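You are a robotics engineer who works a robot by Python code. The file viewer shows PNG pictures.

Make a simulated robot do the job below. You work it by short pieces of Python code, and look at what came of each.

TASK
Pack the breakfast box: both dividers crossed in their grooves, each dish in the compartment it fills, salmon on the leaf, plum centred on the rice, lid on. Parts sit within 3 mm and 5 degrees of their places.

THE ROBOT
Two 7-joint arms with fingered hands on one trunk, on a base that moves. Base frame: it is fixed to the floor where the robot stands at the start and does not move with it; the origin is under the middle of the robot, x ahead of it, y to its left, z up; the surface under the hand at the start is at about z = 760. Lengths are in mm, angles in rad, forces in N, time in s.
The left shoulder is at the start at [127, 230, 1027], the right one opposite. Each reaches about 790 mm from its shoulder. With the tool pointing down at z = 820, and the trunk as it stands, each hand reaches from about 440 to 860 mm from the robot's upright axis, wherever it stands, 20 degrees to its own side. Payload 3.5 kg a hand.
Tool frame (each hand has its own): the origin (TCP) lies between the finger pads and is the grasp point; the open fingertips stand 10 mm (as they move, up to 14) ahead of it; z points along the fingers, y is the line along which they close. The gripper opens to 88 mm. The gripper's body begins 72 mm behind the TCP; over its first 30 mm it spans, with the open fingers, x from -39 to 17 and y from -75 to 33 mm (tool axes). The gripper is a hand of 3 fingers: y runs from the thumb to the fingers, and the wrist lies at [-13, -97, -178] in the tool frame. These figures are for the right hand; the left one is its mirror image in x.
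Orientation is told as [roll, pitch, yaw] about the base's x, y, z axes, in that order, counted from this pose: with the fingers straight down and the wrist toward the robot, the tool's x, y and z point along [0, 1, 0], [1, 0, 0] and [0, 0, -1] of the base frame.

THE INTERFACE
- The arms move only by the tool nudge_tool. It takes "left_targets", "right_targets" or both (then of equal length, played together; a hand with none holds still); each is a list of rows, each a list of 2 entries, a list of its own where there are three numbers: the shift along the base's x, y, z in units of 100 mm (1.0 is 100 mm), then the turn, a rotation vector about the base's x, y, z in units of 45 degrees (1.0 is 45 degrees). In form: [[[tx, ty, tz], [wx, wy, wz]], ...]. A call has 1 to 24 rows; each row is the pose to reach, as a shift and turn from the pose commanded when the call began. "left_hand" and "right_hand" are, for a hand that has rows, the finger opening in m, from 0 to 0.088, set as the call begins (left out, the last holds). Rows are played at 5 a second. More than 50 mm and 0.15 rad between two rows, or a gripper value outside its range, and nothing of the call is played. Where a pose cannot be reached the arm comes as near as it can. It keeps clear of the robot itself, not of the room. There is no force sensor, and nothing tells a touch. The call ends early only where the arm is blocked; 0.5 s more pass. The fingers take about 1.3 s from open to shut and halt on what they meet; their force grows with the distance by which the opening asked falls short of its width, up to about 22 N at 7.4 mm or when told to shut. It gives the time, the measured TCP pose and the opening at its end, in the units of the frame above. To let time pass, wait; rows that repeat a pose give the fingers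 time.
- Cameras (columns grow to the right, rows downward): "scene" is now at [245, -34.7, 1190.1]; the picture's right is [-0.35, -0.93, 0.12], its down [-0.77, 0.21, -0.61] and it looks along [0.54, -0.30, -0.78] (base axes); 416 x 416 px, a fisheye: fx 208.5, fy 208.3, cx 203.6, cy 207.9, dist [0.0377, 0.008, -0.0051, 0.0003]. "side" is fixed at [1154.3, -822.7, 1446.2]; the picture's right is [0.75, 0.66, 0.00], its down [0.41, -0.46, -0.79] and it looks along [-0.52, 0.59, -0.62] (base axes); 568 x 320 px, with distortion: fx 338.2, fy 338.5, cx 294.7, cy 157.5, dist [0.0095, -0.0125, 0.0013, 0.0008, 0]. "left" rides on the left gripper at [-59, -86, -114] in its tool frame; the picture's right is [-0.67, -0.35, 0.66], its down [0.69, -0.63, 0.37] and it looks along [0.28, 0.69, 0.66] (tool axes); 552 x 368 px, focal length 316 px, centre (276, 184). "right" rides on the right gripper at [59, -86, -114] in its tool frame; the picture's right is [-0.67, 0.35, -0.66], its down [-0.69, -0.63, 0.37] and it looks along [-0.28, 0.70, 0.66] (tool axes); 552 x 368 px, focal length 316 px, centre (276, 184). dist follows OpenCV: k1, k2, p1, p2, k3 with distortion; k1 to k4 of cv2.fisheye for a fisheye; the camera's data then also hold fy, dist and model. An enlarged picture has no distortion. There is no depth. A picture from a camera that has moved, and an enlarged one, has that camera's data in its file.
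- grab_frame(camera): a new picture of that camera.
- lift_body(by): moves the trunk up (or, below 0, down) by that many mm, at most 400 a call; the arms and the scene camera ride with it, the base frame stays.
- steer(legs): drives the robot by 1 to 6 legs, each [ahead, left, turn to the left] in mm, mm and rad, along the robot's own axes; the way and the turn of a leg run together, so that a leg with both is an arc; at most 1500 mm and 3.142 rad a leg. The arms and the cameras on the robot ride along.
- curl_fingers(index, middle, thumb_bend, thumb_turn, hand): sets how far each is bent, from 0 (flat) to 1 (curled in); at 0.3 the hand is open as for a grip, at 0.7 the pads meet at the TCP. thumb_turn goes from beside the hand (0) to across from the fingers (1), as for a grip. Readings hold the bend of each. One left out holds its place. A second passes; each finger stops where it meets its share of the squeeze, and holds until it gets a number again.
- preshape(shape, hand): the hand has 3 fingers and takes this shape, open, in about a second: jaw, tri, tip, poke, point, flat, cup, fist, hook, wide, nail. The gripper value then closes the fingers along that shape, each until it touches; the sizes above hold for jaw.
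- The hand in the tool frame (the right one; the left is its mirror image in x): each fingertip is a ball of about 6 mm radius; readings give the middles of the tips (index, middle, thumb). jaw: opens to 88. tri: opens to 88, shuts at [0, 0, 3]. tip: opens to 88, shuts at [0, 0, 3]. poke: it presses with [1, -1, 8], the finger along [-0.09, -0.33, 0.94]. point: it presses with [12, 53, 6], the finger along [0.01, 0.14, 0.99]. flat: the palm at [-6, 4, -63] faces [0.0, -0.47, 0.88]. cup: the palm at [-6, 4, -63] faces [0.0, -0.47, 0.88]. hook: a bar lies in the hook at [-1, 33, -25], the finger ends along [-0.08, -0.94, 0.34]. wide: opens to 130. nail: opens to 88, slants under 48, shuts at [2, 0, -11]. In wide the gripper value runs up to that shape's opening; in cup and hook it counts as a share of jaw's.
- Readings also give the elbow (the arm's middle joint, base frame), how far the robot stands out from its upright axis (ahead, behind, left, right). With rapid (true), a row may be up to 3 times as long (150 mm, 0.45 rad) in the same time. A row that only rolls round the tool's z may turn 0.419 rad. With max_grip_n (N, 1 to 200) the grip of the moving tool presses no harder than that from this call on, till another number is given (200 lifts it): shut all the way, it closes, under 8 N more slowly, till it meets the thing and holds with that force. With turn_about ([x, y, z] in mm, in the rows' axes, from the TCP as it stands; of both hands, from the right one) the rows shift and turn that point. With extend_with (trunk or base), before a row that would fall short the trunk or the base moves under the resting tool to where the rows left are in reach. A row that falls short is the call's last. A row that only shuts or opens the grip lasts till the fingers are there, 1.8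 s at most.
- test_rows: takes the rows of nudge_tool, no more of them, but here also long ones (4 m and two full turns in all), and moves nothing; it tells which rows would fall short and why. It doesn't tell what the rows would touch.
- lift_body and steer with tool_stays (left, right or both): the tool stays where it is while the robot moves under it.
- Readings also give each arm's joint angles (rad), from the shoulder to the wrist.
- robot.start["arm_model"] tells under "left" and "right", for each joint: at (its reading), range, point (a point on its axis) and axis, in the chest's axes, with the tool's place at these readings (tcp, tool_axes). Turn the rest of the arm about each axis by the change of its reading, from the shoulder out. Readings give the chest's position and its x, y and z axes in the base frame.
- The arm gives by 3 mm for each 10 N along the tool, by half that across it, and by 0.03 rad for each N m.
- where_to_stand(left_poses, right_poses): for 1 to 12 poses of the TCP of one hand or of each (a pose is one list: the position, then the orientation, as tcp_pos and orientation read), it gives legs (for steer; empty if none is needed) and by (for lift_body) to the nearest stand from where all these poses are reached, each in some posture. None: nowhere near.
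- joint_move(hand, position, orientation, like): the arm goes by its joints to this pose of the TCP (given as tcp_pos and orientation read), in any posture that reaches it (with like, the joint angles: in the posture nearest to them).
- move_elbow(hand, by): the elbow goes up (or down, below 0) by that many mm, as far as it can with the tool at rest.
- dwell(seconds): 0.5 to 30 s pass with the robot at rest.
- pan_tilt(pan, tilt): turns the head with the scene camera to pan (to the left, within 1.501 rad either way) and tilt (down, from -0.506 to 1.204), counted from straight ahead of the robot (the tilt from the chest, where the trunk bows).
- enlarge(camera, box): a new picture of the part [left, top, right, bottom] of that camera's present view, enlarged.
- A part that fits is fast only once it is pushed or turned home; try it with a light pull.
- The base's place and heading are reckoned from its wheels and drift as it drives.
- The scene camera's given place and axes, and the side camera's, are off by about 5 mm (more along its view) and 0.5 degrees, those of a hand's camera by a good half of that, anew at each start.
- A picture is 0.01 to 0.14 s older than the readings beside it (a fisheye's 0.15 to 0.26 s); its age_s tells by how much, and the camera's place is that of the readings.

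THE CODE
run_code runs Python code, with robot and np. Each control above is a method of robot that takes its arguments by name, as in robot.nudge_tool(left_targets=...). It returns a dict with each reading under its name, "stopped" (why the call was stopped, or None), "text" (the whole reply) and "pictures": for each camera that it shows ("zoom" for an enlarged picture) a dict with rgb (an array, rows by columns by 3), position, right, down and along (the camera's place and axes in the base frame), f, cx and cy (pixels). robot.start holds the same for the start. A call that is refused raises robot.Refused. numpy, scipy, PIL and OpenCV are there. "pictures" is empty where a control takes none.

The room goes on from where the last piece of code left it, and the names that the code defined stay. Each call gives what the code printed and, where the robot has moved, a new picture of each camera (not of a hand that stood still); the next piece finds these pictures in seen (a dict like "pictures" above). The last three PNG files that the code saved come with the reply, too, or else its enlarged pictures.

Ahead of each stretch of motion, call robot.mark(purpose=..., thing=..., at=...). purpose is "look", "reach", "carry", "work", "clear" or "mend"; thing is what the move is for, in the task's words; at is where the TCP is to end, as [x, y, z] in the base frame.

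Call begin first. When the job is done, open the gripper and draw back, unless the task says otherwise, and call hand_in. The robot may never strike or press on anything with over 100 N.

Request:
begin()

```text
The code runs in /workdir/runs/start0.
time: 0.0
left_tcp_pos: [493.1, 3.2, 1101.6]
left_orientation: [0.002, 0.001, -0.001]
left_opening: 87.6
left_shape: jaw
left_bend: [0.3, 0.3, 0.3, 0.97]
left_fingertips: [[-4.7, 48.5, 1.7], [9.0, 49.1, 3.3], [0.8, -50.5, 0.7]]
left_joint angles: [2.562, 0.873, -1.365, 1.731, 2.314, -1.979, 2.072]
left_elbow: [343.3, 292.8, 1226.7]
right_tcp_pos: [414.1, -398.5, 1060.3]
right_orientation: [0.001, 0.001, -0.002]
right_opening: 87.7
right_shape: jaw
right_bend: [0.3, 0.3, 0.3, 0.97]
right_fingertips: [[5.2, 48.9, 1.8], [-9.4, 49.9, 3.3], [-0.1, -50.5, 1.4]]
right_joint angles: [1.196, 2.553, -0.599, 2.08, 2.597, -1.176, 0.548]
right_elbow: [28.3, -443.3, 1198.5]
trunk travel left (down, up): [-100.0, 355.0]
robot x, y, heading: [0.5, -3.2, 0.002]
stands out: [557.0, 241.0, 348.0, 516.0]
chest position: [72.4, -1.2, 1008.5]
chest axes: [[0.9451, 0.0004, -0.3268], [0.0, 1.0, 0.0012], [0.3268, -0.0011, 0.9451]]
head pan, tilt: [-0.374, 0.599]
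at 0 s; pictures: scene, right, left, side
```

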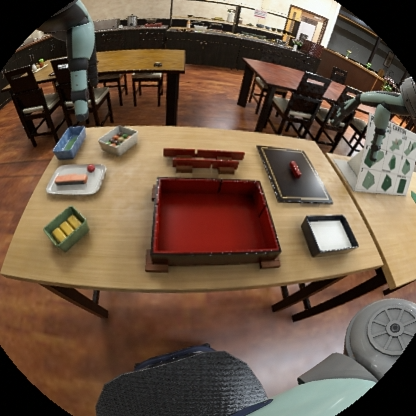

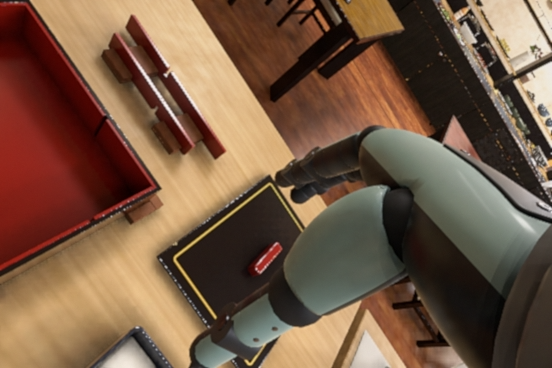

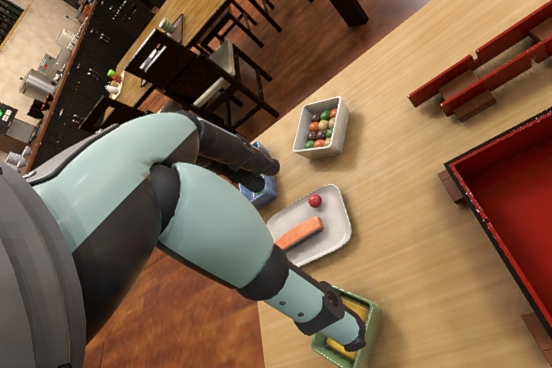

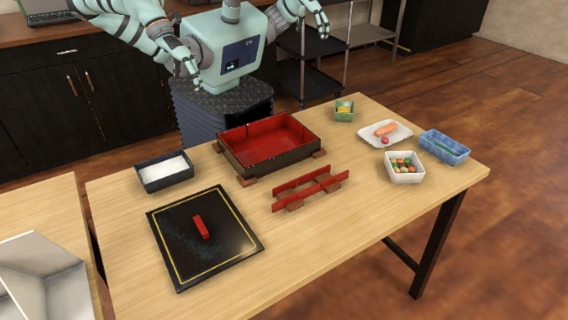

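```python
import numpy as np, cv2, pickle
from PIL import Image
print(robot.start.keys())
for k,v in robot.start['pictures'].items():
    print(k,{a:(b if a!='rgb' else b.shape) for a,b in v.items()})
print(robot.start['arm_model'])
Z={}
def zoom(cam,box,name):
    r=robot.enlarge(camera=cam,box=box)
    p=r['pictures']['zoom']; Z[name]=p
    Image.fromarray(p['rgb']).save(name+'.png')
    print(name,{a:(b if a!='rgb' else b.shape) for a,b in p.items()})
    return p
zoom('scene',[135,135,295,295],'s_box')
zoom('scene',[35,115,175,255],'s_left')
zoom('scene',[245,130,375,260],'s_right')
```

```text
dict_keys(['stopped', 'text', 'time', 'left_tcp_pos', 'left_orientation', 'left_opening', 'left_shape', 'left_bend', 'left_fingertips', 'left_joint angles', 'left_elbow', 'right_tcp_pos', 'right_orientation', 'right_opening', 'right_shape', 'right_bend', 'right_fingertips', 'right_joint angles', 'right_elbow', 'trunk travel left (down, up)', 'robot x, y, heading', 'stands out', 'chest position', 'chest axes', 'head pan, tilt', 'pictures', 'arm_model'])
scene {'position': array([ 245. ,  -34.7, 1190.1]), 'right': array([-0.3451, -0.9311,  0.1182]), 'down': array([-0.7662,  0.2067, -0.6084]), 'along': array([ 0.542 , -0.3006, -0.7848]), 'f': 208.5, 'cx': 203.6, 'cy': 207.9, 'fy': 208.3, 'dist': array([ 0.0377,  0.008 , -0.0051,  0.0003]), 'model': 'fisheye', 'age_s': 0.167, 'rgb': (416, 416, 3)}
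right {'position': array([ 327.5, -340.1, 1174.5]), 'right': array([ 0.3479, -0.6715,  0.6542]), 'down': array([-0.6307, -0.6839, -0.3666]), 'along': array([ 0.6936, -0.2851, -0.6615]), 'f': 315.5, 'cx': 276.0, 'cy': 184.0, 'age_s': 0.089, 'rgb': (368, 552, 3)}
left {'position': array([ 408.9,  -54.6, 1217.2]), 'right': array([-0.3493, -0.6695, -0.6555]), 'down': array([-0.6303,  0.6855, -0.3643]), 'along': array([ 0.6933,  0.286 , -0.6615]), 'f': 315.5, 'cx': 276.0, 'cy': 184.0, 'age_s': 0.103, 'rgb': (368, 552, 3)}
side {'position': array([1154.3, -822.7, 1446.2]), 'right': array([0.7516, 0.6596, 0.    ]), 'down': array([ 0.4074, -0.4643, -0.7864]), 'along': array([-0.5187,  0.5911, -0.6177]), 'f': 338.2, 'cx': 294.7, 'cy': 157.5, 'fy': 338.5, 'dist': array([ 0.0095, -0.0125,  0.0013,  0.0008,  0.    ]), 'model': 'radial', 'age_s': 0.099, 'rgb': (320, 568, 3)}
{'left': {'at': [2.56249, 0.87284, -1.36502, 1.73206, 2.31448, -1.9792, 2.07153], 'range': [[-1.15192, 2.96706], [-0.40143, 2.56563], [-2.56563, 2.56563], [0.03491, 2.51327], [-2.86234, 2.86234], [-2.86234, 2.86234], [-3.00197, 3.00197]], 'point': [[36.3, 174.2, 0.1], [47.1, 230.8, 35.1], [88.4, 258.9, 110.4], [188.1, 296.9, 294.4], [205.6, 211.0, 333.4], [214.0, 19.1, 362.9], [259.7, 19.0, 332.3]], 'axis': [[0.0007, -0.9557, -0.2945], [-0.8389, -0.1608, 0.52], [-0.4571, -0.3107, -0.8334], [0.8816, -0.0341, -0.4708], [-0.0429, 0.9875, -0.1518], [-0.8379, 0.4157, -0.3538], [-0.8312, 0.0011, 0.556]], 'slides': [False, False, False, False, False, False, False], 'tcp': [364.0, 6.2, 226.9], 'tool_axes': [[0.0004, 1.0, -0.0013], [0.9443, 0.0, 0.3292], [0.3292, -0.0014, -0.9443]]}, 'right': {'at': [1.1952, 2.55394, -0.59847, 2.07973, 2.59653, -1.17565, 0.54803], 'range': [[-1.15192, 2.96706], [-0.40143, 2.56563], [-2.56563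, 2.56563], [0.03491, 2.51327], [-2.86234, 2.86234], [-2.86234, 2.86234], [-3.00197, 3.00197]], 'point': [[36.1, -171.8, 0.5], [54.6, -235.5, 12.7], [1.4, -296.2, 53.3], [-102.4, -442.4, 167.9], [-24.5, -444.4, 223.9], [151.3, -407.8, 298.3], [197.0, -407.9, 267.7]], 'axis': [[-0.0014, -0.955, 0.2966], [-0.3639, -0.2758, -0.8897], [-0.5891, -0.6717, 0.4492], [-0.391, 0.7234, 0.569], [0.9046, 0.1879, 0.3827], [0.6657, -0.7399, 0.0969], [0.8311, -0.001, -0.5561]], 'slides': [False, False, False, False, False, False, False], 'tcp': [301.3, -395.3, 162.2], 'tool_axes': [[0.0012, 1.0, 0.0], [0.9443, -0.0011, 0.3291], [0.3291, -0.0004, -0.9443]]}}
s_box {'position': array([ 245. ,  -34.7, 1190.1]), 'right': array([-0.3451, -0.9311,  0.1182]), 'down': array([-0.7662,  0.2067, -0.6084]), 'along': array([ 0.542 , -0.3006, -0.7848]), 'f': 486.3, 'cx': 175.4, 'cy': 187.6, 'age_s': 0.167, 'rgb': (416, 416, 3)}
s_left {'position': array([ 245. ,  -34.7, 1190.1]), 'right': array([-0.3451, -0.9311,  0.1182]), 'down': array([-0.7662,  0.2067, -0.6084]), 'along': array([ 0.542 , -0.3006, -0.7848]), 'f': 437.1, 'cx': 476.3, 'cy': 276.4, 'age_s': 0.167, 'rgb': (416, 416, 3)}
s_right {'position': array([ 245. ,  -34.7, 1190.1]), 'right': array([-0.3451, -0.9311,  0.1182]), 'down': array([-0.7662,  0.2067, -0.6084]), 'along': array([ 0.542 , -0.3006, -0.7848]), 'f': 467.2, 'cx': -94.2, 'cy': 248.6, 'age_s': 0.167, 'rgb': (416, 416, 3)}
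at 0 s; pictures: s_box.png, s_left.png, s_right.png
```

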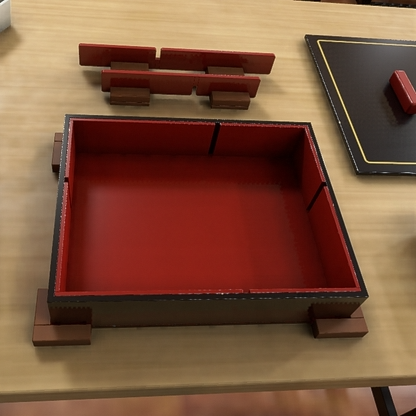

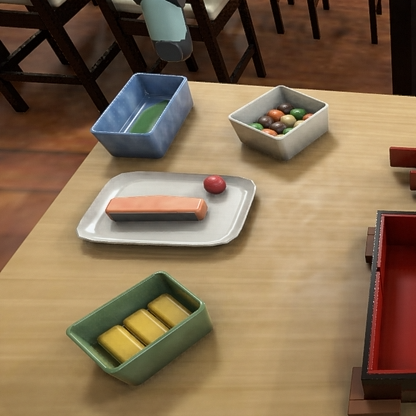

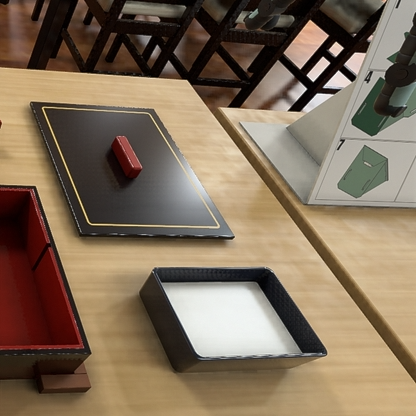

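```python
zoom('side',[205,100,360,225],'d_box')
zoom('side',[325,85,480,195],'d_left')
zoom('side',[125,140,275,300],'d_right')
```

```text
d_box {'position': array([1154.3, -822.7, 1446.2]), 'right': array([0.7516, 0.6596, 0.    ]), 'down': array([ 0.4074, -0.4643, -0.7864]), 'along': array([-0.5187,  0.5911, -0.6177]), 'f': 864.3, 'cx': 315.1, 'cy': 146.9, 'age_s': 0.099, 'rgb': (319, 568, 3)}
d_left {'position': array([1154.3, -822.7, 1446.2]), 'right': array([0.7516, 0.6596, 0.    ]), 'down': array([ 0.4074, -0.4643, -0.7864]), 'along': array([-0.5187,  0.5911, -0.6177]), 'f': 981.8, 'cx': -28.3, 'cy': 210.3, 'age_s': 0.099, 'rgb': (319, 568, 3)}
d_right {'position': array([1154.3, -822.7, 1446.2]), 'right': array([0.7516, 0.6596, 0.    ]), 'down': array([ 0.4074, -0.4643, -0.7864]), 'along': array([-0.5187,  0.5911, -0.6177]), 'f': 676.7, 'cx': 473.4, 'cy': 35.0, 'age_s': 0.099, 'rgb': (319, 568, 3)}
at 0 s; pictures: d_box.png, d_left.png, d_right.png
```

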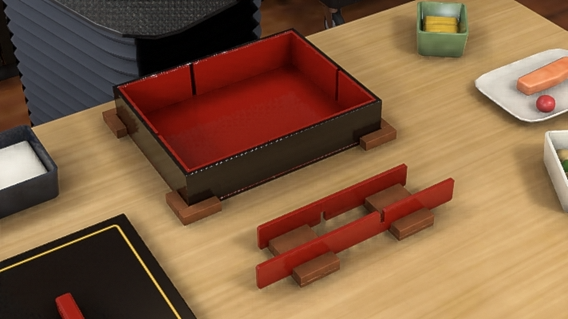

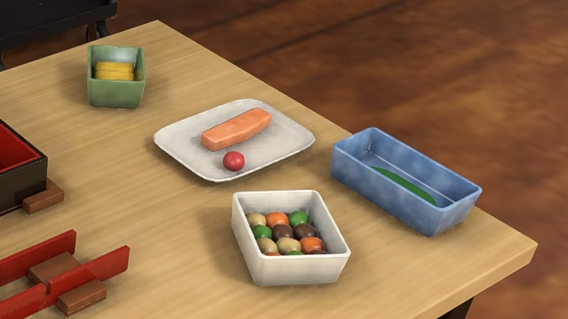

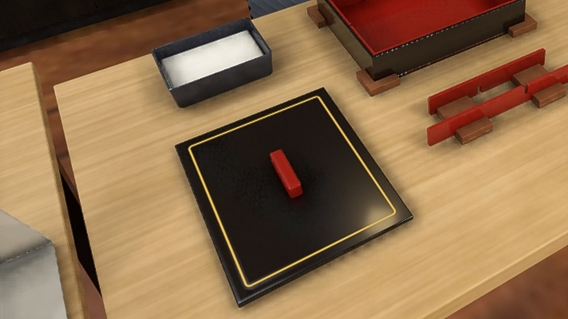

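```python
zoom('right',[85,5,245,170],'r_div')
zoom('left',[395,0,552,130],'l_div')
zoom('scene',[158,138,250,180],'s_div')
```

```text
r_div {'position': array([ 327.5, -340.1, 1174.5]), 'right': array([ 0.3479, -0.6715,  0.6542]), 'down': array([-0.6307, -0.6839, -0.3666]), 'along': array([ 0.6936, -0.2851, -0.6615]), 'f': 703.6, 'cx': 523.6, 'cy': 399.2, 'age_s': 0.089, 'rgb': (368, 552, 3)}
l_div {'position': array([ 408.9,  -54.6, 1217.2]), 'right': array([-0.3493, -0.6695, -0.6555]), 'down': array([-0.6303,  0.6855, -0.3643]), 'along': array([ 0.6933,  0.286 , -0.6615]), 'f': 893.0, 'cx': -229.3, 'cy': 520.9, 'age_s': 0.103, 'rgb': (368, 552, 3)}
s_div {'position': array([ 245. ,  -34.7, 1190.1]), 'right': array([-0.3451, -0.9311,  0.1182]), 'down': array([-0.7662,  0.2067, -0.6084]), 'along': array([ 0.542 , -0.3006, -0.7848]), 'f': 898.0, 'cx': 205.9, 'cy': 426.6, 'age_s': 0.167, 'rgb': (416, 416, 3)}
at 0 s; pictures: r_div.png, l_div.png, s_div.png
```

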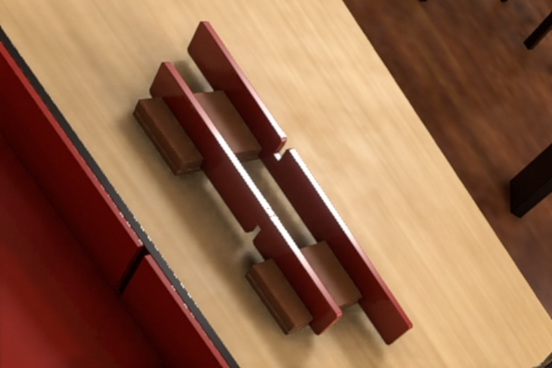

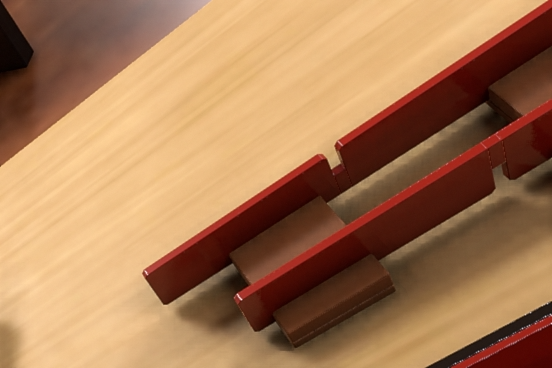

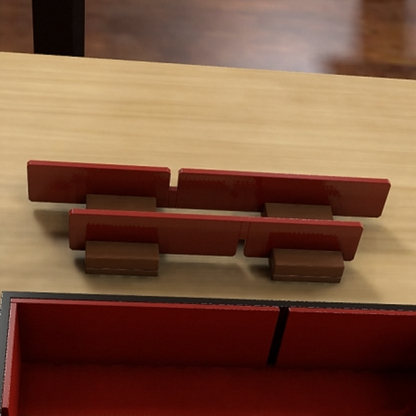

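```python
def ray(p,u,v):
    x=(u-p['cx'])/p['f']; y=(v-p['cy'])/p.get('fy',p['f'])
    if p.get('model')=='fisheye':
        K=np.array([[p['f'],0,p['cx']],[0,p['fy'],p['cy']],[0,0,1]])
        x,y=cv2.fisheye.undistortPoints(np.array([[[u,v]]],float),K,np.array(p['dist']))[0,0]
    elif p.get('model')=='radial':
        K=np.array([[p['f'],0,p['cx']],[0,p['fy'],p['cy']],[0,0,1]])
        x,y=cv2.undistortPoints(np.array([[[u,v]]],float),K,np.array(p['dist']))[0,0]
    d=np.array(p['along'])+x*np.array(p['right'])+y*np.array(p['down'])
    return np.array(p['position'],float),d/np.linalg.norm(d)
def onz(p,u,v,z):
    o,d=ray(p,u,v); return o+d*(z-o[2])/d[2]
def proj(p,P):
    q=np.array(P,float)-p['position']
    X=np.stack([q@p['right'],q@p['down'],q@p['along']],-1)
    if p.get('model') in('fisheye','radial'):
        K=np.array([[p['f'],0,p['cx']],[0,p['fy'],p['cy']],[0,0,1]])
        X2=X.reshape(-1,1,3)
        if p['model']=='fisheye': r=cv2.fisheye.projectPoints(X2,np.zeros(3),np.zeros(3),K,np.array(p['dist']))[0]
        else: r=cv2.projectPoints(X2,np.zeros(3),np.zeros(3),K,np.array(p['dist']))[0]
        return r.reshape(X.shape[:-1]+(2,))
    return np.stack([p['cx']+p['f']*X[...,0]/X[...,2],p['cy']+p['f']*X[...,1]/X[...,2]],-1)
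def tri(*obs):
    A=np.zeros((3,3));b=np.zeros(3)
    R=[ray(*o) for o in obs]
    for o,d in R:
        M=np.eye(3)-np.outer(d,d);A+=M;b+=M@o
    P=np.linalg.solve(A,b)
    return P,[round(float(np.linalg.norm(np.cross(P-o,d))),1) for o,d in R]
np.set_printoptions(precision=1,suppress=True)
S0=robot.start['pictures']
# long divider top corners
print('long L top',tri((Z['s_div'],29,162),(Z['r_div'],204,22),(Z['l_div'],144,273),(Z['d_box'],453,179)))
print('long R top',tri((Z['s_div'],390,181),(Z['r_div'],411,325),(Z['d_box'],257,266)))
print('short L top',tri((Z['s_div'],70,211),(Z['r_div'],166,63),(Z['l_div'],237,297),(Z['d_box'],406,165)))
print('short R top',tri((Z['s_div'],363,225),(Z['r_div'],340,315),(Z['d_box'],258,227)))
print('box FL',tri((Z['s_box'],66,115),(Z['d_box'],381,100),(S0['left'],444,163)))
print('box FR',tri((Z['s_box'],310,123),(Z['d_box'],187,175),(S0['right'],161,189)))
print('box NL',tri((Z['s_box'],48,302),(Z['d_box'],293,29)))
print('box NR',tri((Z['s_box'],369,298),(Z['d_box'],113,86)))
print('plum',tri((Z['s_left'],214.5,184.5),(Z['d_left'],234,161),(S0['left'],314.5,201)))
```

```text
long L top (array([ 768.9, -145.6,  796.5]), [0.8, 5.3, 3.5, 3.7])
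long R top (array([ 694.4, -394.2,  797.8]), [2.0, 1.7, 3.1])
short L top (array([ 712.7, -160.6,  796.4]), [0.8, 5.3, 4.3, 3.5])
short R top (array([ 654.3, -352. ,  797.3]), [1.6, 2.3, 3.6])
box FL (array([627.8, -98.9, 819.3]), [3.7, 2.0, 3.4])
box FR (array([ 549.4, -358.4,  817.3]), [1.3, 3.7, 2.8])
box NL (array([421.8, -37.1, 816.5]), [0.9, 0.9])
box NR (array([ 344.1, -298.6,  817.7]), [1.8, 1.8])
plum (array([763.8,  86.5, 778.3]), [2.4, 2.6, 2.1])
at 0 s; pictures: none, as the robot has not moved
```

```python
zoom('scene',[36,198,100,262],'s_green')
zoom('scene',[42,120,112,200],'s_blue')
zoom('scene',[88,112,152,176],'s_white')
```

```text
s_green {'position': array([ 245. ,  -34.7, 1190.1]), 'right': array([-0.3, -0.9,  0.1]), 'down': array([-0.8,  0.2, -0.6]), 'along': array([ 0.5, -0.3, -0.8]), 'f': 853.6, 'cx': 874.0, 'cy': 91.8, 'age_s': 0.167, 'rgb': (416, 416, 3)}
s_blue {'position': array([ 245. ,  -34.7, 1190.1]), 'right': array([-0.3, -0.9,  0.1]), 'down': array([-0.8,  0.2, -0.6]), 'along': array([ 0.5, -0.3, -0.8]), 'f': 760.5, 'cx': 770.4, 'cy': 433.0, 'age_s': 0.167, 'rgb': (416, 416, 3)}
s_white {'position': array([ 245. ,  -34.7, 1190.1]), 'right': array([-0.3, -0.9,  0.1]), 'down': array([-0.8,  0.2, -0.6]), 'along': array([ 0.5, -0.3, -0.8]), 'f': 1032.3, 'cx': 677.6, 'cy': 570.3, 'age_s': 0.167, 'rgb': (416, 416, 3)}
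at 0 s; pictures: s_green.png, s_blue.png, s_white.png
```

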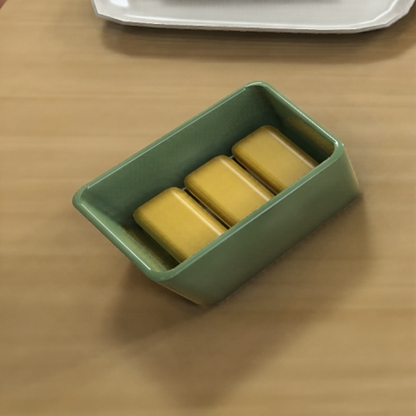

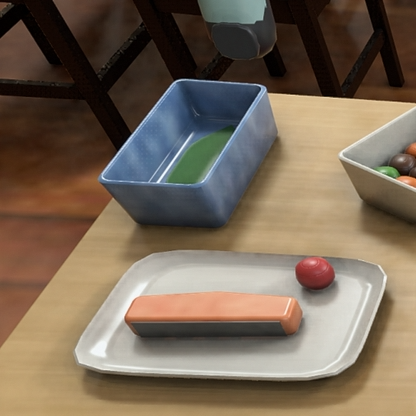

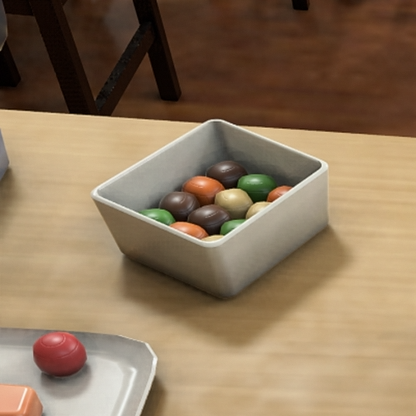

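```python
zoom('left',[275,90,375,160],'l_white')
zoom('left',[255,175,375,275],'l_plate')
zoom('left',[290,278,410,368],'l_green')
```

```text
l_white {'position': array([ 408.9,  -54.6, 1217.2]), 'right': array([-0.3, -0.7, -0.7]), 'down': array([-0.6,  0.7, -0.4]), 'along': array([ 0.7,  0.3, -0.7]), 'f': 1658.5, 'cx': 18.4, 'cy': 494.2, 'age_s': 0.103, 'rgb': (368, 552, 3)}
l_plate {'position': array([ 408.9,  -54.6, 1217.2]), 'right': array([-0.3, -0.7, -0.7]), 'down': array([-0.6,  0.7, -0.4]), 'along': array([ 0.7,  0.3, -0.7]), 'f': 1160.9, 'cx': 132.5, 'cy': 33.1, 'age_s': 0.103, 'rgb': (368, 552, 3)}
l_green {'position': array([ 408.9,  -54.6, 1217.2]), 'right': array([-0.3, -0.7, -0.7]), 'down': array([-0.6,  0.7, -0.4]), 'along': array([ 0.7,  0.3, -0.7]), 'f': 1289.9, 'cx': -26.6, 'cy': -384.4, 'age_s': 0.103, 'rgb': (368, 552, 3)}
at 0 s; pictures: l_white.png, l_plate.png, l_green.png
```

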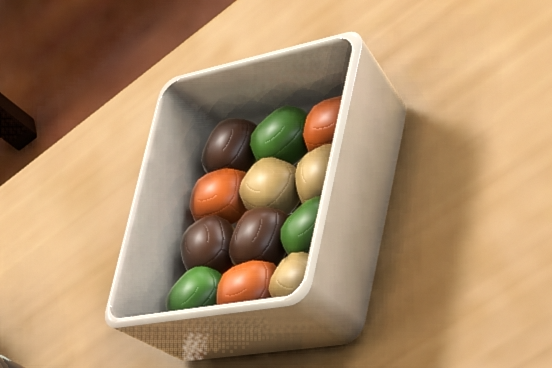

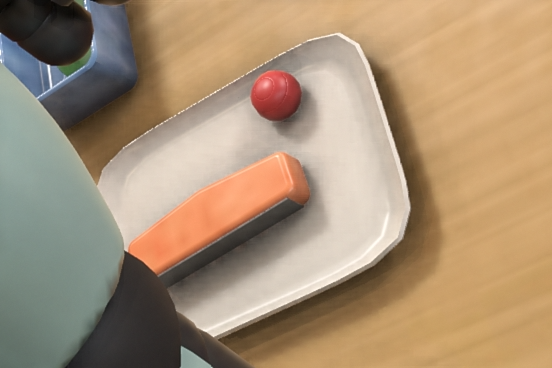

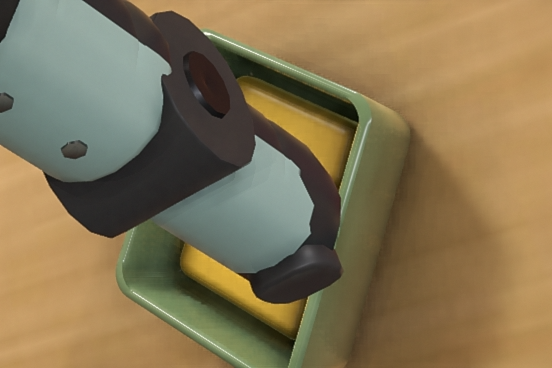

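```python
zoom('scene',[294,200,364,270],'s_rice')
zoom('side',[118,143,213,198],'d_rice')
zoom('right',[140,165,350,368],'r_lid')
```

```text
s_rice {'position': array([ 245. ,  -34.7, 1190.1]), 'right': array([-0.3, -0.9,  0.1]), 'down': array([-0.8,  0.2, -0.6]), 'along': array([ 0.5, -0.3, -0.8]), 'f': 819.2, 'cx': -376.7, 'cy': 73.3, 'age_s': 0.167, 'rgb': (416, 416, 3)}
d_rice {'position': array([1154.3, -822.7, 1446.2]), 'right': array([0.8, 0.7, 0. ]), 'down': array([ 0.4, -0.5, -0.8]), 'along': array([-0.5,  0.6, -0.6]), 'f': 1962.1, 'cx': 1033.1, 'cy': 84.7, 'age_s': 0.099, 'rgb': (319, 568, 3)}
r_lid {'position': array([ 327.5, -340.1, 1174.5]), 'right': array([ 0.3, -0.7,  0.7]), 'down': array([-0.6, -0.7, -0.4]), 'along': array([ 0.7, -0.3, -0.7]), 'f': 571.9, 'cx': 332.2, 'cy': 34.4, 'age_s': 0.089, 'rgb': (368, 552, 3)}
at 0 s; pictures: s_rice.png, d_rice.png, r_lid.png
```

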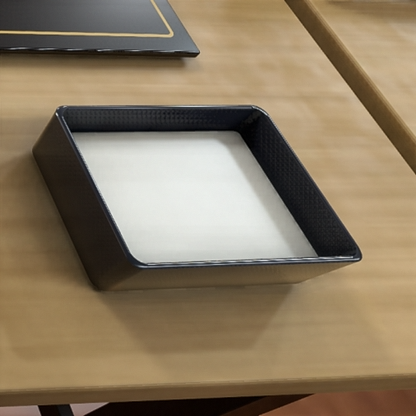

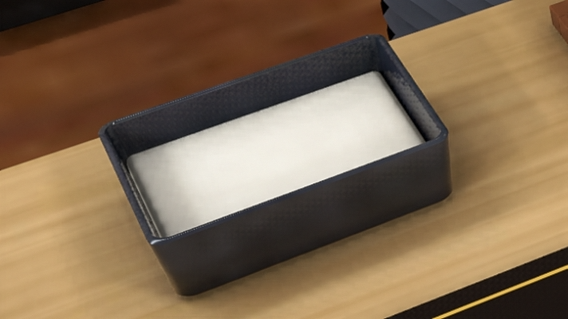

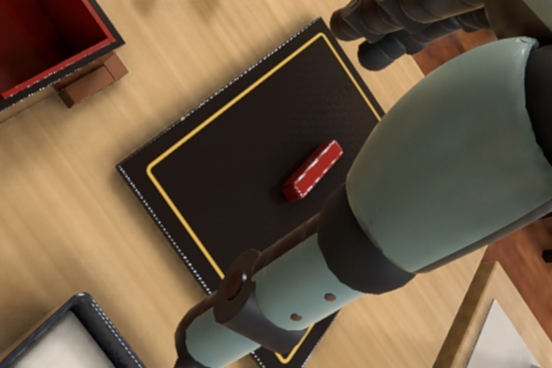

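```python
zoom('side',[378,125,475,186],'d_wb')
zoom('side',[325,95,420,150],'d_gp')
zoom('side',[210,108,330,180],'d_box2')
```

```text
d_wb {'position': array([1154.3, -822.7, 1446.2]), 'right': array([0.8, 0.7, 0. ]), 'down': array([ 0.4, -0.5, -0.8]), 'along': array([-0.5,  0.6, -0.6]), 'f': 1772.7, 'cx': -405.1, 'cy': 170.2, 'age_s': 0.099, 'rgb': (319, 568, 3)}
d_gp {'position': array([1154.3, -822.7, 1446.2]), 'right': array([0.8, 0.7, 0. ]), 'down': array([ 0.4, -0.5, -0.8]), 'along': array([-0.5,  0.6, -0.6]), 'f': 1962.1, 'cx': -166.8, 'cy': 362.4, 'age_s': 0.099, 'rgb': (319, 568, 3)}
d_box2 {'position': array([1154.3, -822.7, 1446.2]), 'right': array([0.8, 0.7, 0. ]), 'down': array([ 0.4, -0.5, -0.8]), 'along': array([-0.5,  0.6, -0.6]), 'f': 1499.6, 'cx': 393.6, 'cy': 219.2, 'age_s': 0.099, 'rgb': (319, 568, 3)}
at 0 s; pictures: d_wb.png, d_gp.png, d_box2.png
```

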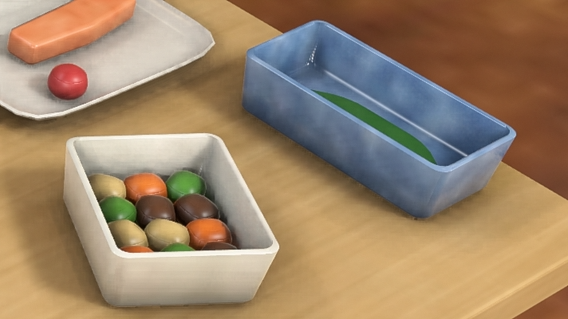

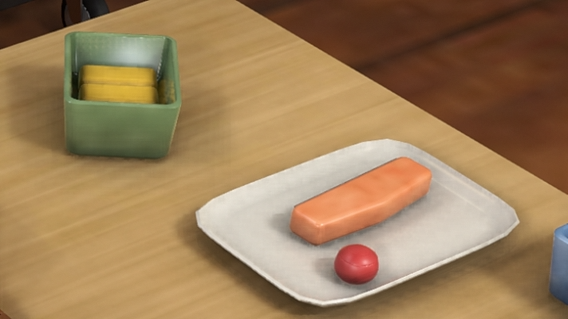

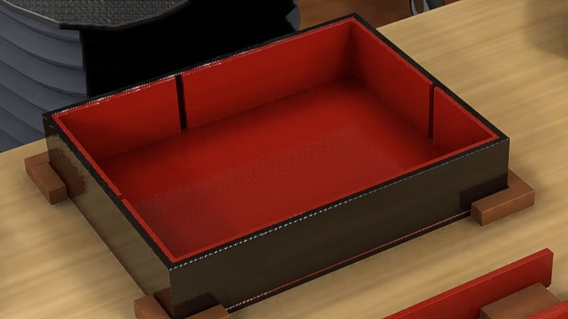

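```python
zoom('scene',[140,168,220,268],'s_boxL')
zoom('scene',[212,172,292,272],'s_boxR')
zoom('right',[0,60,190,280],'r_box')
```

```text
s_boxL {'position': array([ 245. ,  -34.7, 1190.1]), 'right': array([-0.3, -0.9,  0.1]), 'down': array([-0.8,  0.2, -0.6]), 'along': array([ 0.5, -0.3, -0.8]), 'f': 826.0, 'cx': 307.3, 'cy': 164.5, 'age_s': 0.167, 'rgb': (416, 416, 3)}
s_boxR {'position': array([ 245. ,  -34.7, 1190.1]), 'right': array([-0.3, -0.9,  0.1]), 'down': array([-0.8,  0.2, -0.6]), 'along': array([ 0.5, -0.3, -0.8]), 'f': 802.1, 'cx': 6.6, 'cy': 147.1, 'age_s': 0.167, 'rgb': (416, 416, 3)}
r_box {'position': array([ 327.5, -340.1, 1174.5]), 'right': array([ 0.3, -0.7,  0.7]), 'down': array([-0.6, -0.7, -0.4]), 'along': array([ 0.7, -0.3, -0.7]), 'f': 527.7, 'cx': 461.7, 'cy': 207.4, 'age_s': 0.089, 'rgb': (368, 552, 3)}
at 0 s; pictures: s_boxL.png, s_boxR.png, r_box.png
```

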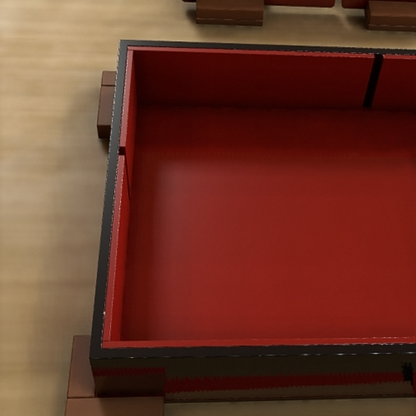

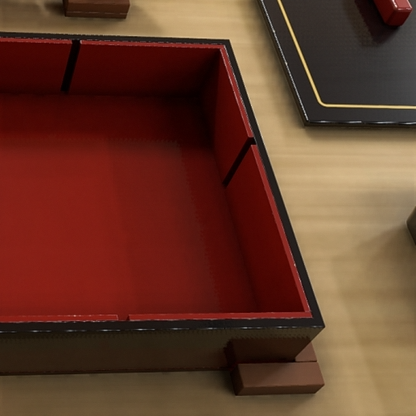

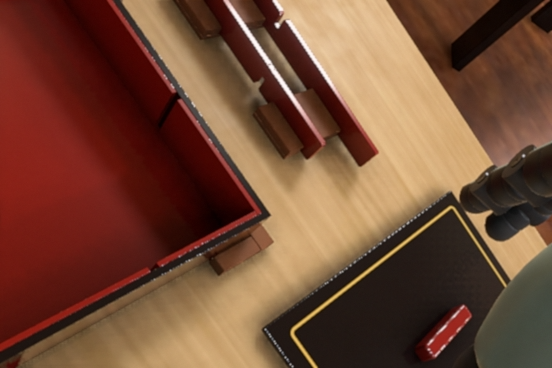

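```python
zoom('left',[430,100,552,368],'l_box')
zoom('side',[262,155,357,218],'d_div')
zoom('side',[140,178,270,298],'d_lid')
```

```text
l_box {'position': array([ 408.9,  -54.6, 1217.2]), 'right': array([-0.3, -0.7, -0.7]), 'down': array([-0.6,  0.7, -0.4]), 'along': array([ 0.7,  0.3, -0.7]), 'f': 433.2, 'cx': 173.0, 'cy': 115.3, 'age_s': 0.103, 'rgb': (368, 552, 3)}
d_div {'position': array([1154.3, -822.7, 1446.2]), 'right': array([0.8, 0.7, 0. ]), 'down': array([ 0.4, -0.5, -0.8]), 'along': array([-0.5,  0.6, -0.6]), 'f': 1715.9, 'cx': 208.9, 'cy': 12.7, 'age_s': 0.099, 'rgb': (319, 568, 3)}
d_lid {'position': array([1154.3, -822.7, 1446.2]), 'right': array([0.8, 0.7, 0. ]), 'down': array([ 0.4, -0.5, -0.8]), 'along': array([-0.5,  0.6, -0.6]), 'f': 902.5, 'cx': 523.1, 'cy': -54.6, 'age_s': 0.099, 'rgb': (319, 568, 3)}
at 0 s; pictures: l_box.png, d_div.png, d_lid.png
```

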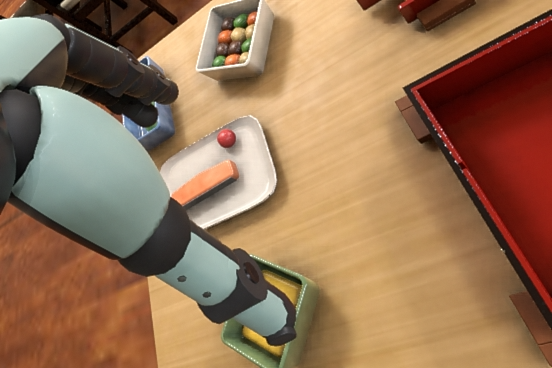

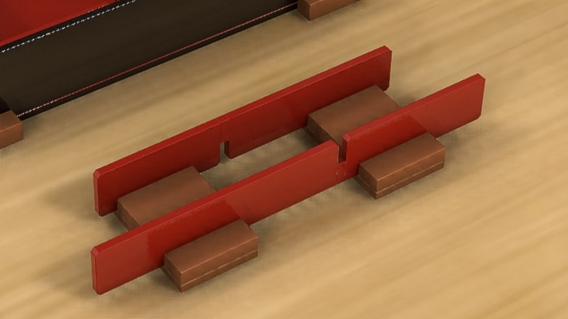

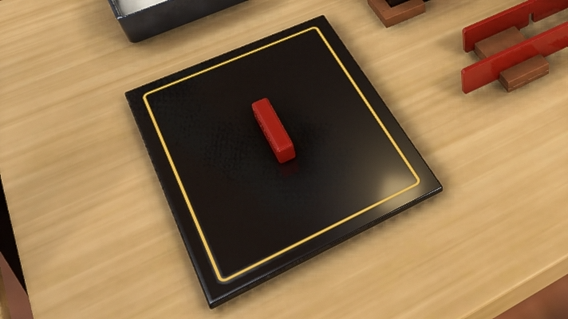

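```python
from scipy.optimize import least_squares
from scipy.spatial.transform import Rotation as Rot
camof=lambda n:{'s':'scene','d':'side','l':'left','r':'right'}[n[0]]
obs={
'bFL':[('s_boxL',120.5,40),('d_box2',510,138),('l_box',403,88)],
'bFR':[('s_boxR',229,39),('d_box2',169,268),('r_box',271,215)],
'bNL':[('s_boxL',89,359),('d_box2',355,13)],
'bNR':[('s_boxR',325,327),('d_box2',42,114)],
'gF':[('s_boxL',378,55),('r_box',177,95)],
'gL':[('s_boxL',122,151),('d_box2',436,85)],
'gR':[('s_boxR',252,141),('r_box',157,268)],
'gN':[('s_boxR',124,317),('d_box2',179,75)],
'lL':[('s_div',29,162),('r_div',204,22),('l_div',144,273),('d_div',482,75)],
'lR':[('s_div',390,181),('r_div',411,325),('d_div',94,250)],
'sL':[('s_div',70,211),('r_div',166,63),('l_div',237,297),('d_div',388,47)],
'sR':[('s_div',363,225),('r_div',340,315),('d_div',96,171)],
'plum':[('s_blue',315,272.5),('d_gp',356.5,264),('l_plate',276,95.5)],
'lidNL':[('s_rice',200,53),('d_lid',125,92)],
'lidA':[('s_right',80,233),('d_lid',324,15),('r_lid',116,166)],
'lidB':[('s_right',30,101),('d_lid',443,188),('r_lid',320,17)],
'lidC':[('s_right',154,109),('d_lid',211,305)],
'w1':[('s_white',217,120),('d_wb',279,249),('l_white',164,82)],
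'w2':[('s_white',328,165),('d_wb',113,257),('l_white',359,33)],
'w3':[('s_white',220,246),('d_wb',66,138),('l_white',302,303)],
'w4':[('s_white',91,195),('d_wb',217,134),('l_white',107,324)],
'b1':[('s_blue',99,181),('d_wb',318,20)],
'b2':[('s_blue',203,187),('d_wb',244,53)],
'b3':[('s_blue',266,86),('d_wb',445,173)],
'b4':[('s_blue',176,80),('d_wb',517,132)],
'g1':[('s_green',72,200),('d_gp',175,39),('l_green',117,288)],
'g2':[('s_green',161,281),('d_gp',65,32)],
'g3':[('s_green',343,146),('d_gp',65,102),('l_green',369,99)],
'g4':[('s_green',260,81),('d_gp',181,107),('l_green',203,30)],
'r1':[('s_rice',56,107),('d_rice',447,136)],
'r2':[('s_rice',260,106),('d_rice',152,244)],
'r3':[('s_rice',363,259),('d_rice',99,128)],
'r4':[('s_rice',136,266),('d_rice',380,35)],
}
cams=['scene','side','left','right']
def corr(p,c):
    R=Rot.from_rotvec(c[3:]).as_matrix(); q=dict(p)
    q['position']=p['position']+c[:3]
    for k in('right','down','along'): q[k]=R@p[k]
    return q
names=list(obs)
P0=np.array([tri(*[(Z[n],u,v) for n,u,v in obs[k]])[0] for k in names])
sig={'scene':(4,.007),'side':(4,.007),'left':(2.2,.005),'right':(2.2,.005)}
def res(x):
    C={c:x[6*i:6*i+6] for i,c in enumerate(cams)}; P=x[24:].reshape(-1,3); r=[]
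    for k,p in zip(names,P):
        for n,u,v in obs[k]:
            r+=list((proj(corr(Z[n],C[camof(n)]),p)-[u,v])/1.5)
    for c in cams: r+=list(C[c][:3]/sig[c][0])+list(C[c][3:]/sig[c][1])
    d=dict(zip(names,P))
    for g in(['bFL','bFR','bNL','bNR','gF','gL','gR','gN'],['lL','lR','sL','sR'],['w1','w2','w3','w4','b1','b2','b3','b4','g1','g2','g3','g4','r1','r2','r3','r4'],['lidNL','lidA','lidB','lidC']):
        z=np.array([d[k][2] for k in g]); r+=list((z-z.mean())/0.5)
    return np.array(r)
s=least_squares(res,np.r_[np.zeros(24),P0.ravel()],loss='soft_l1',x_scale='jac')
C0={c:s.x[6*i:6*i+6] for i,c in enumerate(cams)}
PT=dict(zip(names,s.x[24:].reshape(-1,3)))
for c in cams: print(c,C0[c][:3],np.degrees(C0[c][3:]).round(2).tolist())
for k in names: print(k,PT[k],[ (proj(corr(Z[n],C0[camof(n)]),PT[k])-[u,v]).round(1).tolist() for n,u,v in obs[k]])
def rect(*ks):
    q=np.array([PT[k] for k in ks]); 
    print(ks,'c',q.mean(0),[ (round(np.linalg.norm(q[i]-q[i-1]),1),round(np.degrees(np.arctan2(*(q[i]-q[i-1])[1::-1])),2)) for i in range(len(q))])
rect('bFL','bFR','bNR','bNL');rect('w1','w2','w3','w4');rect('b1','b2','b3','b4');rect('g1','g2','g3','g4');rect('r1','r2','r3','r4');rect('lidNL','lidA','lidB','lidC');rect('lL','lR');rect('sL','sR');rect('gL','gR');rect('gF','gN')
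```

```text
scene [ 1.9 -4.7 -1.5] [0.2, -0.06, 0.4]
side [ 0.4 -1.4 -3.7] [0.0, 0.02, 0.06]
left [-2.2  1.3  0.7] [0.28, 0.13, -0.23]
right [1.  0.2 0.6] [0.14, -0.37, -0.05]
bFL [628.2 -98.  816.4] [[-0.2, -0.0], [-0.3, 0.1], [-0.1, -0.2]]
bFR [ 553.2 -360.4  816.6] [[-0.1, 0.9], [0.6, 0.6], [0.2, 0.5]]
bNL [423.  -39.3 816.3] [[0.4, 0.1], [0.8, -0.7]]
bNR [ 348.2 -302.5  816.4] [[0.1, -0.1], [0.1, -0.2]]
gF [ 577.4 -253.7  816.5] [[-0.4, 0.4], [0.3, 0.3]]
gL [541.8 -80.  816.3] [[-0.6, -0.6], [-1.4, -0.0]]
gR [ 470.6 -330.7  816.3] [[0.9, -0.9], [-0.7, -0.4]]
gN [ 385.  -200.   816.4] [[-0.4, 0.0], [-0.5, 0.3]]
lL [ 769.3 -145.5  796.5] [[-0.0, 0.1], [0.1, -0.3], [-0.3, -0.3], [-0.4, -0.2]]
lR [ 698.3 -395.3  796.7] [[-0.6, -0.2], [-0.0, 1.7], [0.3, -0.0]]
sL [ 713.  -160.6  796.6] [[1.2, -0.3], [0.3, -0.6], [0.1, 0.6], [0.2, -0.2]]
sR [ 657.6 -352.7  796.8] [[-0.9, -0.6], [-0.7, 0.4], [-0.5, 0.6]]
plum [763.2  86.6 776.3] [[0.4, 0.4], [0.3, -0.3], [-0.1, -0.0]]
lidNL [ 445.1 -622.   768.3] [[-0.4, 0.4], [-0.3, 0.3]]
lidA [ 503.1 -416.5  768.1] [[0.5, 1.5], [-0.3, -0.9], [0.7, -0.9]]
lidB [ 766.8 -493.   768.2] [[0.4, 0.4], [-0.3, 0.0], [0.1, -0.9]]
lidC [ 707.6 -695.9  768.2] [[-1.5, 0.1], [-0.5, -0.0]]
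w1 [947.  -15.8 801.7] [[-1.3, -1.3], [-1.2, 1.6], [0.1, 0.1]]
w2 [881.5 -78.4 801.6] [[1.5, 0.5], [2.9, -1.9], [0.4, 0.1]]
w3 [807.1  -0.9 801.7] [[-9.0, 2.3], [0.7, -0.4], [1.1, -1.2]]
w4 [872.8  60.6 801.6] [[-0.1, -0.8], [-1.5, 1.0], [-0.7, 0.1]]
b1 [866.6 221.9 801.7] [[0.1, 0.5], [0.2, -0.0]]
b2 [847.1 153.9 801.6] [[0.1, 0.1], [0.1, -0.1]]
b3 [990.2 114.8 801.6] [[-0.1, -0.6], [-0.1, -0.1]]
b4 [1007.8  183.4  801.6] [[0.2, 0.2], [0.1, -0.2]]
g1 [553.8 204.7 801.3] [[-1.9, -1.6], [-1.2, -1.3], [0.9, -0.4]]
g2 [496.6 162.5 801.9] [[0.6, 1.2], [2.3, 0.5]]
g3 [551.9  89.1 801.8] [[2.3, 0.1], [5.0, 0.5], [-0.1, 0.9]]
g4 [606.4 129.1 801.6] [[0.7, -0.6], [-3.9, 0.6], [-2.4, 0.4]]
r1 [ 419.  -441.4  801.8] [[0.5, 0.5], [0.6, 0.6]]
r2 [ 381.1 -583.1  801.8] [[1.1, 0.6], [1.0, 0.9]]
r3 [ 277.8 -555.3  801.5] [[0.4, -0.5], [0.2, -0.4]]
r4 [ 316.2 -414.1  801.5] [[-1.5, -0.5], [-2.4, -1.2]]
('bFL', 'bFR', 'bNR', 'bNL') c [ 488.1 -200.1  816.4] [(np.float64(213.5), np.float64(-15.96)), (np.float64(272.9), np.float64(-105.95)), (np.float64(213.1), np.float64(164.23)), (np.float64(273.6), np.float64(74.13))]
('w1', 'w2', 'w3', 'w4') c [877.1  -8.6 801.6] [(np.float64(106.5), np.float64(-45.87)), (np.float64(90.5), np.float64(-136.31)), (np.float64(107.5), np.float64(133.82)), (np.float64(90.0), np.float64(43.1))]
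('b1', 'b2', 'b3', 'b4') c [927.9 168.5 801.6] [(np.float64(146.3), np.float64(164.72)), (np.float64(70.8), np.float64(-106.04)), (np.float64(148.4), np.float64(-15.29)), (np.float64(70.8), np.float64(75.59))]
('g1', 'g2', 'g3', 'g4') c [552.2 146.3 801.6] [(np.float64(92.1), np.float64(124.83)), (np.float64(71.1), np.float64(-143.59)), (np.float64(91.9), np.float64(-52.98)), (np.float64(67.6), np.float64(36.28))]
('r1', 'r2', 'r3', 'r4') c [ 348.5 -498.5  801.6] [(np.float64(106.3), np.float64(-14.9)), (np.float64(146.7), np.float64(-104.99)), (np.float64(106.9), np.float64(164.97)), (np.float64(146.4), np.float64(74.78))]
('lidNL', 'lidA', 'lidB', 'lidC') c [ 605.7 -556.8  768.2] [(np.float64(272.8), np.float64(164.27)), (np.float64(213.5), np.float64(74.21)), (np.float64(274.6), np.float64(-16.17)), (np.float64(211.4), np.float64(-106.27))]
('lL', 'lR') c [ 733.8 -270.4  796.6] [(np.float64(259.7), np.float64(74.13)), (np.float64(259.7), np.float64(-105.87))]
('sL', 'sR') c [ 685.3 -256.7  796.7] [(np.float64(199.9), np.float64(73.92)), (np.float64(199.9), np.float64(-106.08))]
('gL', 'gR') c [ 506.2 -205.3  816.3] [(np.float64(260.6), np.float64(74.14)), (np.float64(260.6), np.float64(-105.86))]
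('gF', 'gN') c [ 481.2 -226.9  816.5] [(np.float64(199.8), np.float64(-15.61)), (np.float64(199.8), np.float64(164.39))]
at 0 s; pictures: none, as the robot has not moved
```

```python
zoom('side',[135,15,230,100],'d_rhand')
zoom('side',[270,0,365,54],'d_lhand')
zoom('left',[170,100,300,215],'l_fing')
```

```text
d_rhand {'position': array([1154.3, -822.7, 1446.2]), 'right': array([0.8, 0.7, 0. ]), 'down': array([ 0.4, -0.5, -0.8]), 'along': array([-0.5,  0.6, -0.6]), 'f': 1269.9, 'cx': 705.5, 'cy': 535.0, 'age_s': 0.099, 'rgb': (319, 568, 3)}
d_lhand {'position': array([1154.3, -822.7, 1446.2]), 'right': array([0.8, 0.7, 0. ]), 'down': array([ 0.4, -0.5, -0.8]), 'along': array([-0.5,  0.6, -0.6]), 'f': 1995.6, 'cx': 149.9, 'cy': 929.0, 'age_s': 0.099, 'rgb': (319, 568, 3)}
l_fing {'position': array([ 408.9,  -54.6, 1217.2]), 'right': array([-0.3, -0.7, -0.7]), 'down': array([-0.6,  0.7, -0.4]), 'along': array([ 0.7,  0.3, -0.7]), 'f': 1009.5, 'cx': 407.2, 'cy': 268.8, 'age_s': 0.103, 'rgb': (368, 552, 3)}
at 0 s; pictures: d_rhand.png, d_lhand.png, l_fing.png
```

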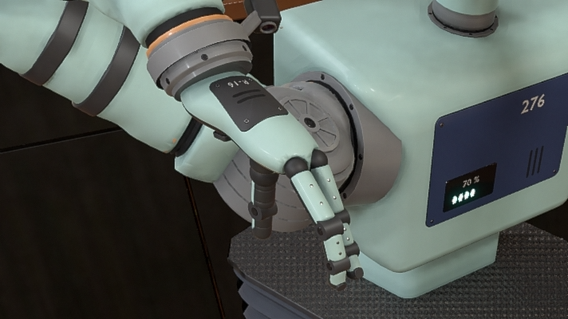

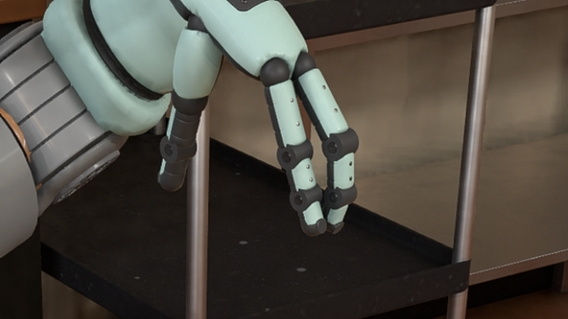

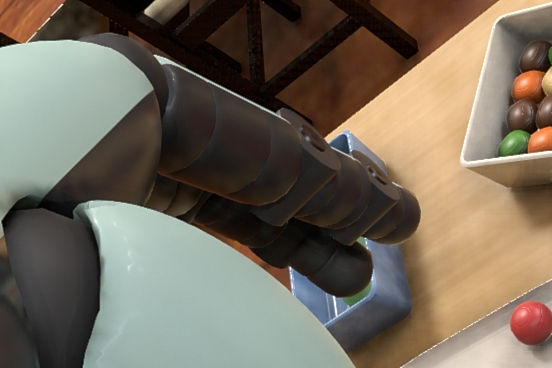

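```python
R0=np.array([[0,1,0],[1,0,0],[0,0,-1]],float).T
def Rof(o): return Rot.from_euler('xyz',o).as_matrix()@R0
def oof(R): return Rot.from_matrix(R@R0.T).as_euler('xyz')
def Ry(deg,pitch=0,roll=0): return Rof(np.radians([roll,pitch,deg]))
LAST=robot.start
CMD={h:(np.array(LAST[h+'_tcp_pos'],float),Rof(LAST[h+'_orientation'])) for h in('left','right')}
BC=np.array([488.1,-200.1,0]);BA=-15.9
e1=np.array([np.cos(np.radians(BA)),np.sin(np.radians(BA)),0]);e2=np.array([-e1[1],e1[0],0]);ez=np.array([0,0,1.])
def B(a,b,z): return BC+a*e1+b*e2+z*ez
def toB(p): q=np.array(p)-BC; return np.array([q@e1,q@e2,q[2]])
def rowsof(h,poses):
    p0,Rc=CMD[h]
    return [[((np.array(p)-p0)/100).tolist(),(Rot.from_matrix(R@Rc.T).as_rotvec()/(np.pi/4)).tolist()] for p,R in poses]
def test(h,poses):
    r=robot.test_rows(**{h+'_targets':rowsof(h,poses)}); print(r['text']); return r
# notch positions
for nm,o in {'long a':[('s_div',169,168),('r_div',285,141),('l_div',322,156),('d_div',343,136)],'long b':[('s_div',179,169),('r_div',291,151),('l_div',338,143),('d_div',334,141)]}.items():
    P,e=tri(*[(corr(Z[n],C0[camof(n)]),u,v) for n,u,v in o]); print(nm,toB(P),e)
for k in ['lL','lR','sL','sR','gL','gR','gF','gN']: print(k,toB(PT[k]))
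for nm,o in {'short notch top':[('s_div',241,243),('r_div',256,228),('d_div',224,142)],'long bottom R':[('s_div',382,217),('r_div',388,345),('d_div',97,294)],'long bottom L':[('s_div',29,200),('l_div',163,304),('d_div',482,115)],'groove bottom far':[('s_boxL',367,106),('s_boxR',65,92),('r_box',160,127)],'groove bottom':[('s_boxL',130,200),('d_box2',431,138)]}.items():
    P,e=tri(*[(corr(Z[n],C0[camof(n)]),u,v) for n,u,v in o]); print(nm,toB(P),e)
g=np.array([733.8,-270.4,790])
test('right',[(g+[0,0,100],Ry(BA)),(g,Ry(BA)),(g+[0,0,110],Ry(BA)),(B(140,-20,900),Ry(BA+60)),(B(70,-10,900),Ry(BA+120)),(B(18.8,0,900),Ry(BA+180)),(B(18.8,0,790),Ry(BA+180))])
test('left',[(g+[0,0,100],Ry(BA)),(g,Ry(BA)),(g+[0,0,110],Ry(BA)),(B(140,-20,900),Ry(BA-60)),(B(70,-10,900),Ry(BA-120)),(B(18.8,0,900),Ry(BA-180)),(B(18.8,0,790),Ry(BA-180))])
```

```text
long a [255.   31.2 796.7] [1.3, 0.8, 1.1, 1.0]
long b [255.6  23.6 796.5] [1.4, 1.2, 0.2, 0.4]
lL [255.5 129.6 796.5]
lR [ 255.6 -130.1  796.7]
sL [205.4  99.6 796.6]
sR [ 204.8 -100.3  796.8]
gL [ 18.8 130.2 816.3]
gR [  19.  -130.3  816.3]
gF [100.6 -27.1 816.5]
gN [-99.2 -28.1 816.4]
short notch top [204.3 -17.1 776.6] [1.0, 0.2, 0.8]
long bottom R [ 255.4 -131.3  764.3] [2.3, 1.2, 1.3]
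long bottom L [256.1 131.6 763.9] [0.9, 0.9, 1.7]
groove bottom far [ 99.8 -28.5 768. ] [0.1, 1.3, 1.4]
groove bottom [ 18.7 127.9 767.8] [0.0, 0.0]
right hand would fall short: row 6, 7 (row 6: joint 5 at its end (1 is at the shoulder); short by 41.0 mm and 0.803 rad; another posture of the arm reaches the last pose; with extend_with the robot looks for a place from which the rows are in reach)
right fingertips at the last pose, as now bent (base frame): [[455.0, -195.0, 790.0], [458.0, -181.0, 789.0], [552.0, -217.0, 791.0]]
left hand would fall short: row 1, 2, 3, 4, 5, 6, 7 (row 1: the arm would meet the robot's body; short by 157.0 mm and 0.105 rad; no clear posture reaches the last pose from here; it does with the base 0.0 mm ahead and -200.0 to the left; with extend_with the robot looks for a place from which the rows are in reach)
left fingertips at the last pose, as now bent (base frame): [[459.0, -186.0, 789.0], [455.0, -199.0, 788.0], [553.0, -217.0, 790.0]]
at 0 s; pictures: scene, side
```

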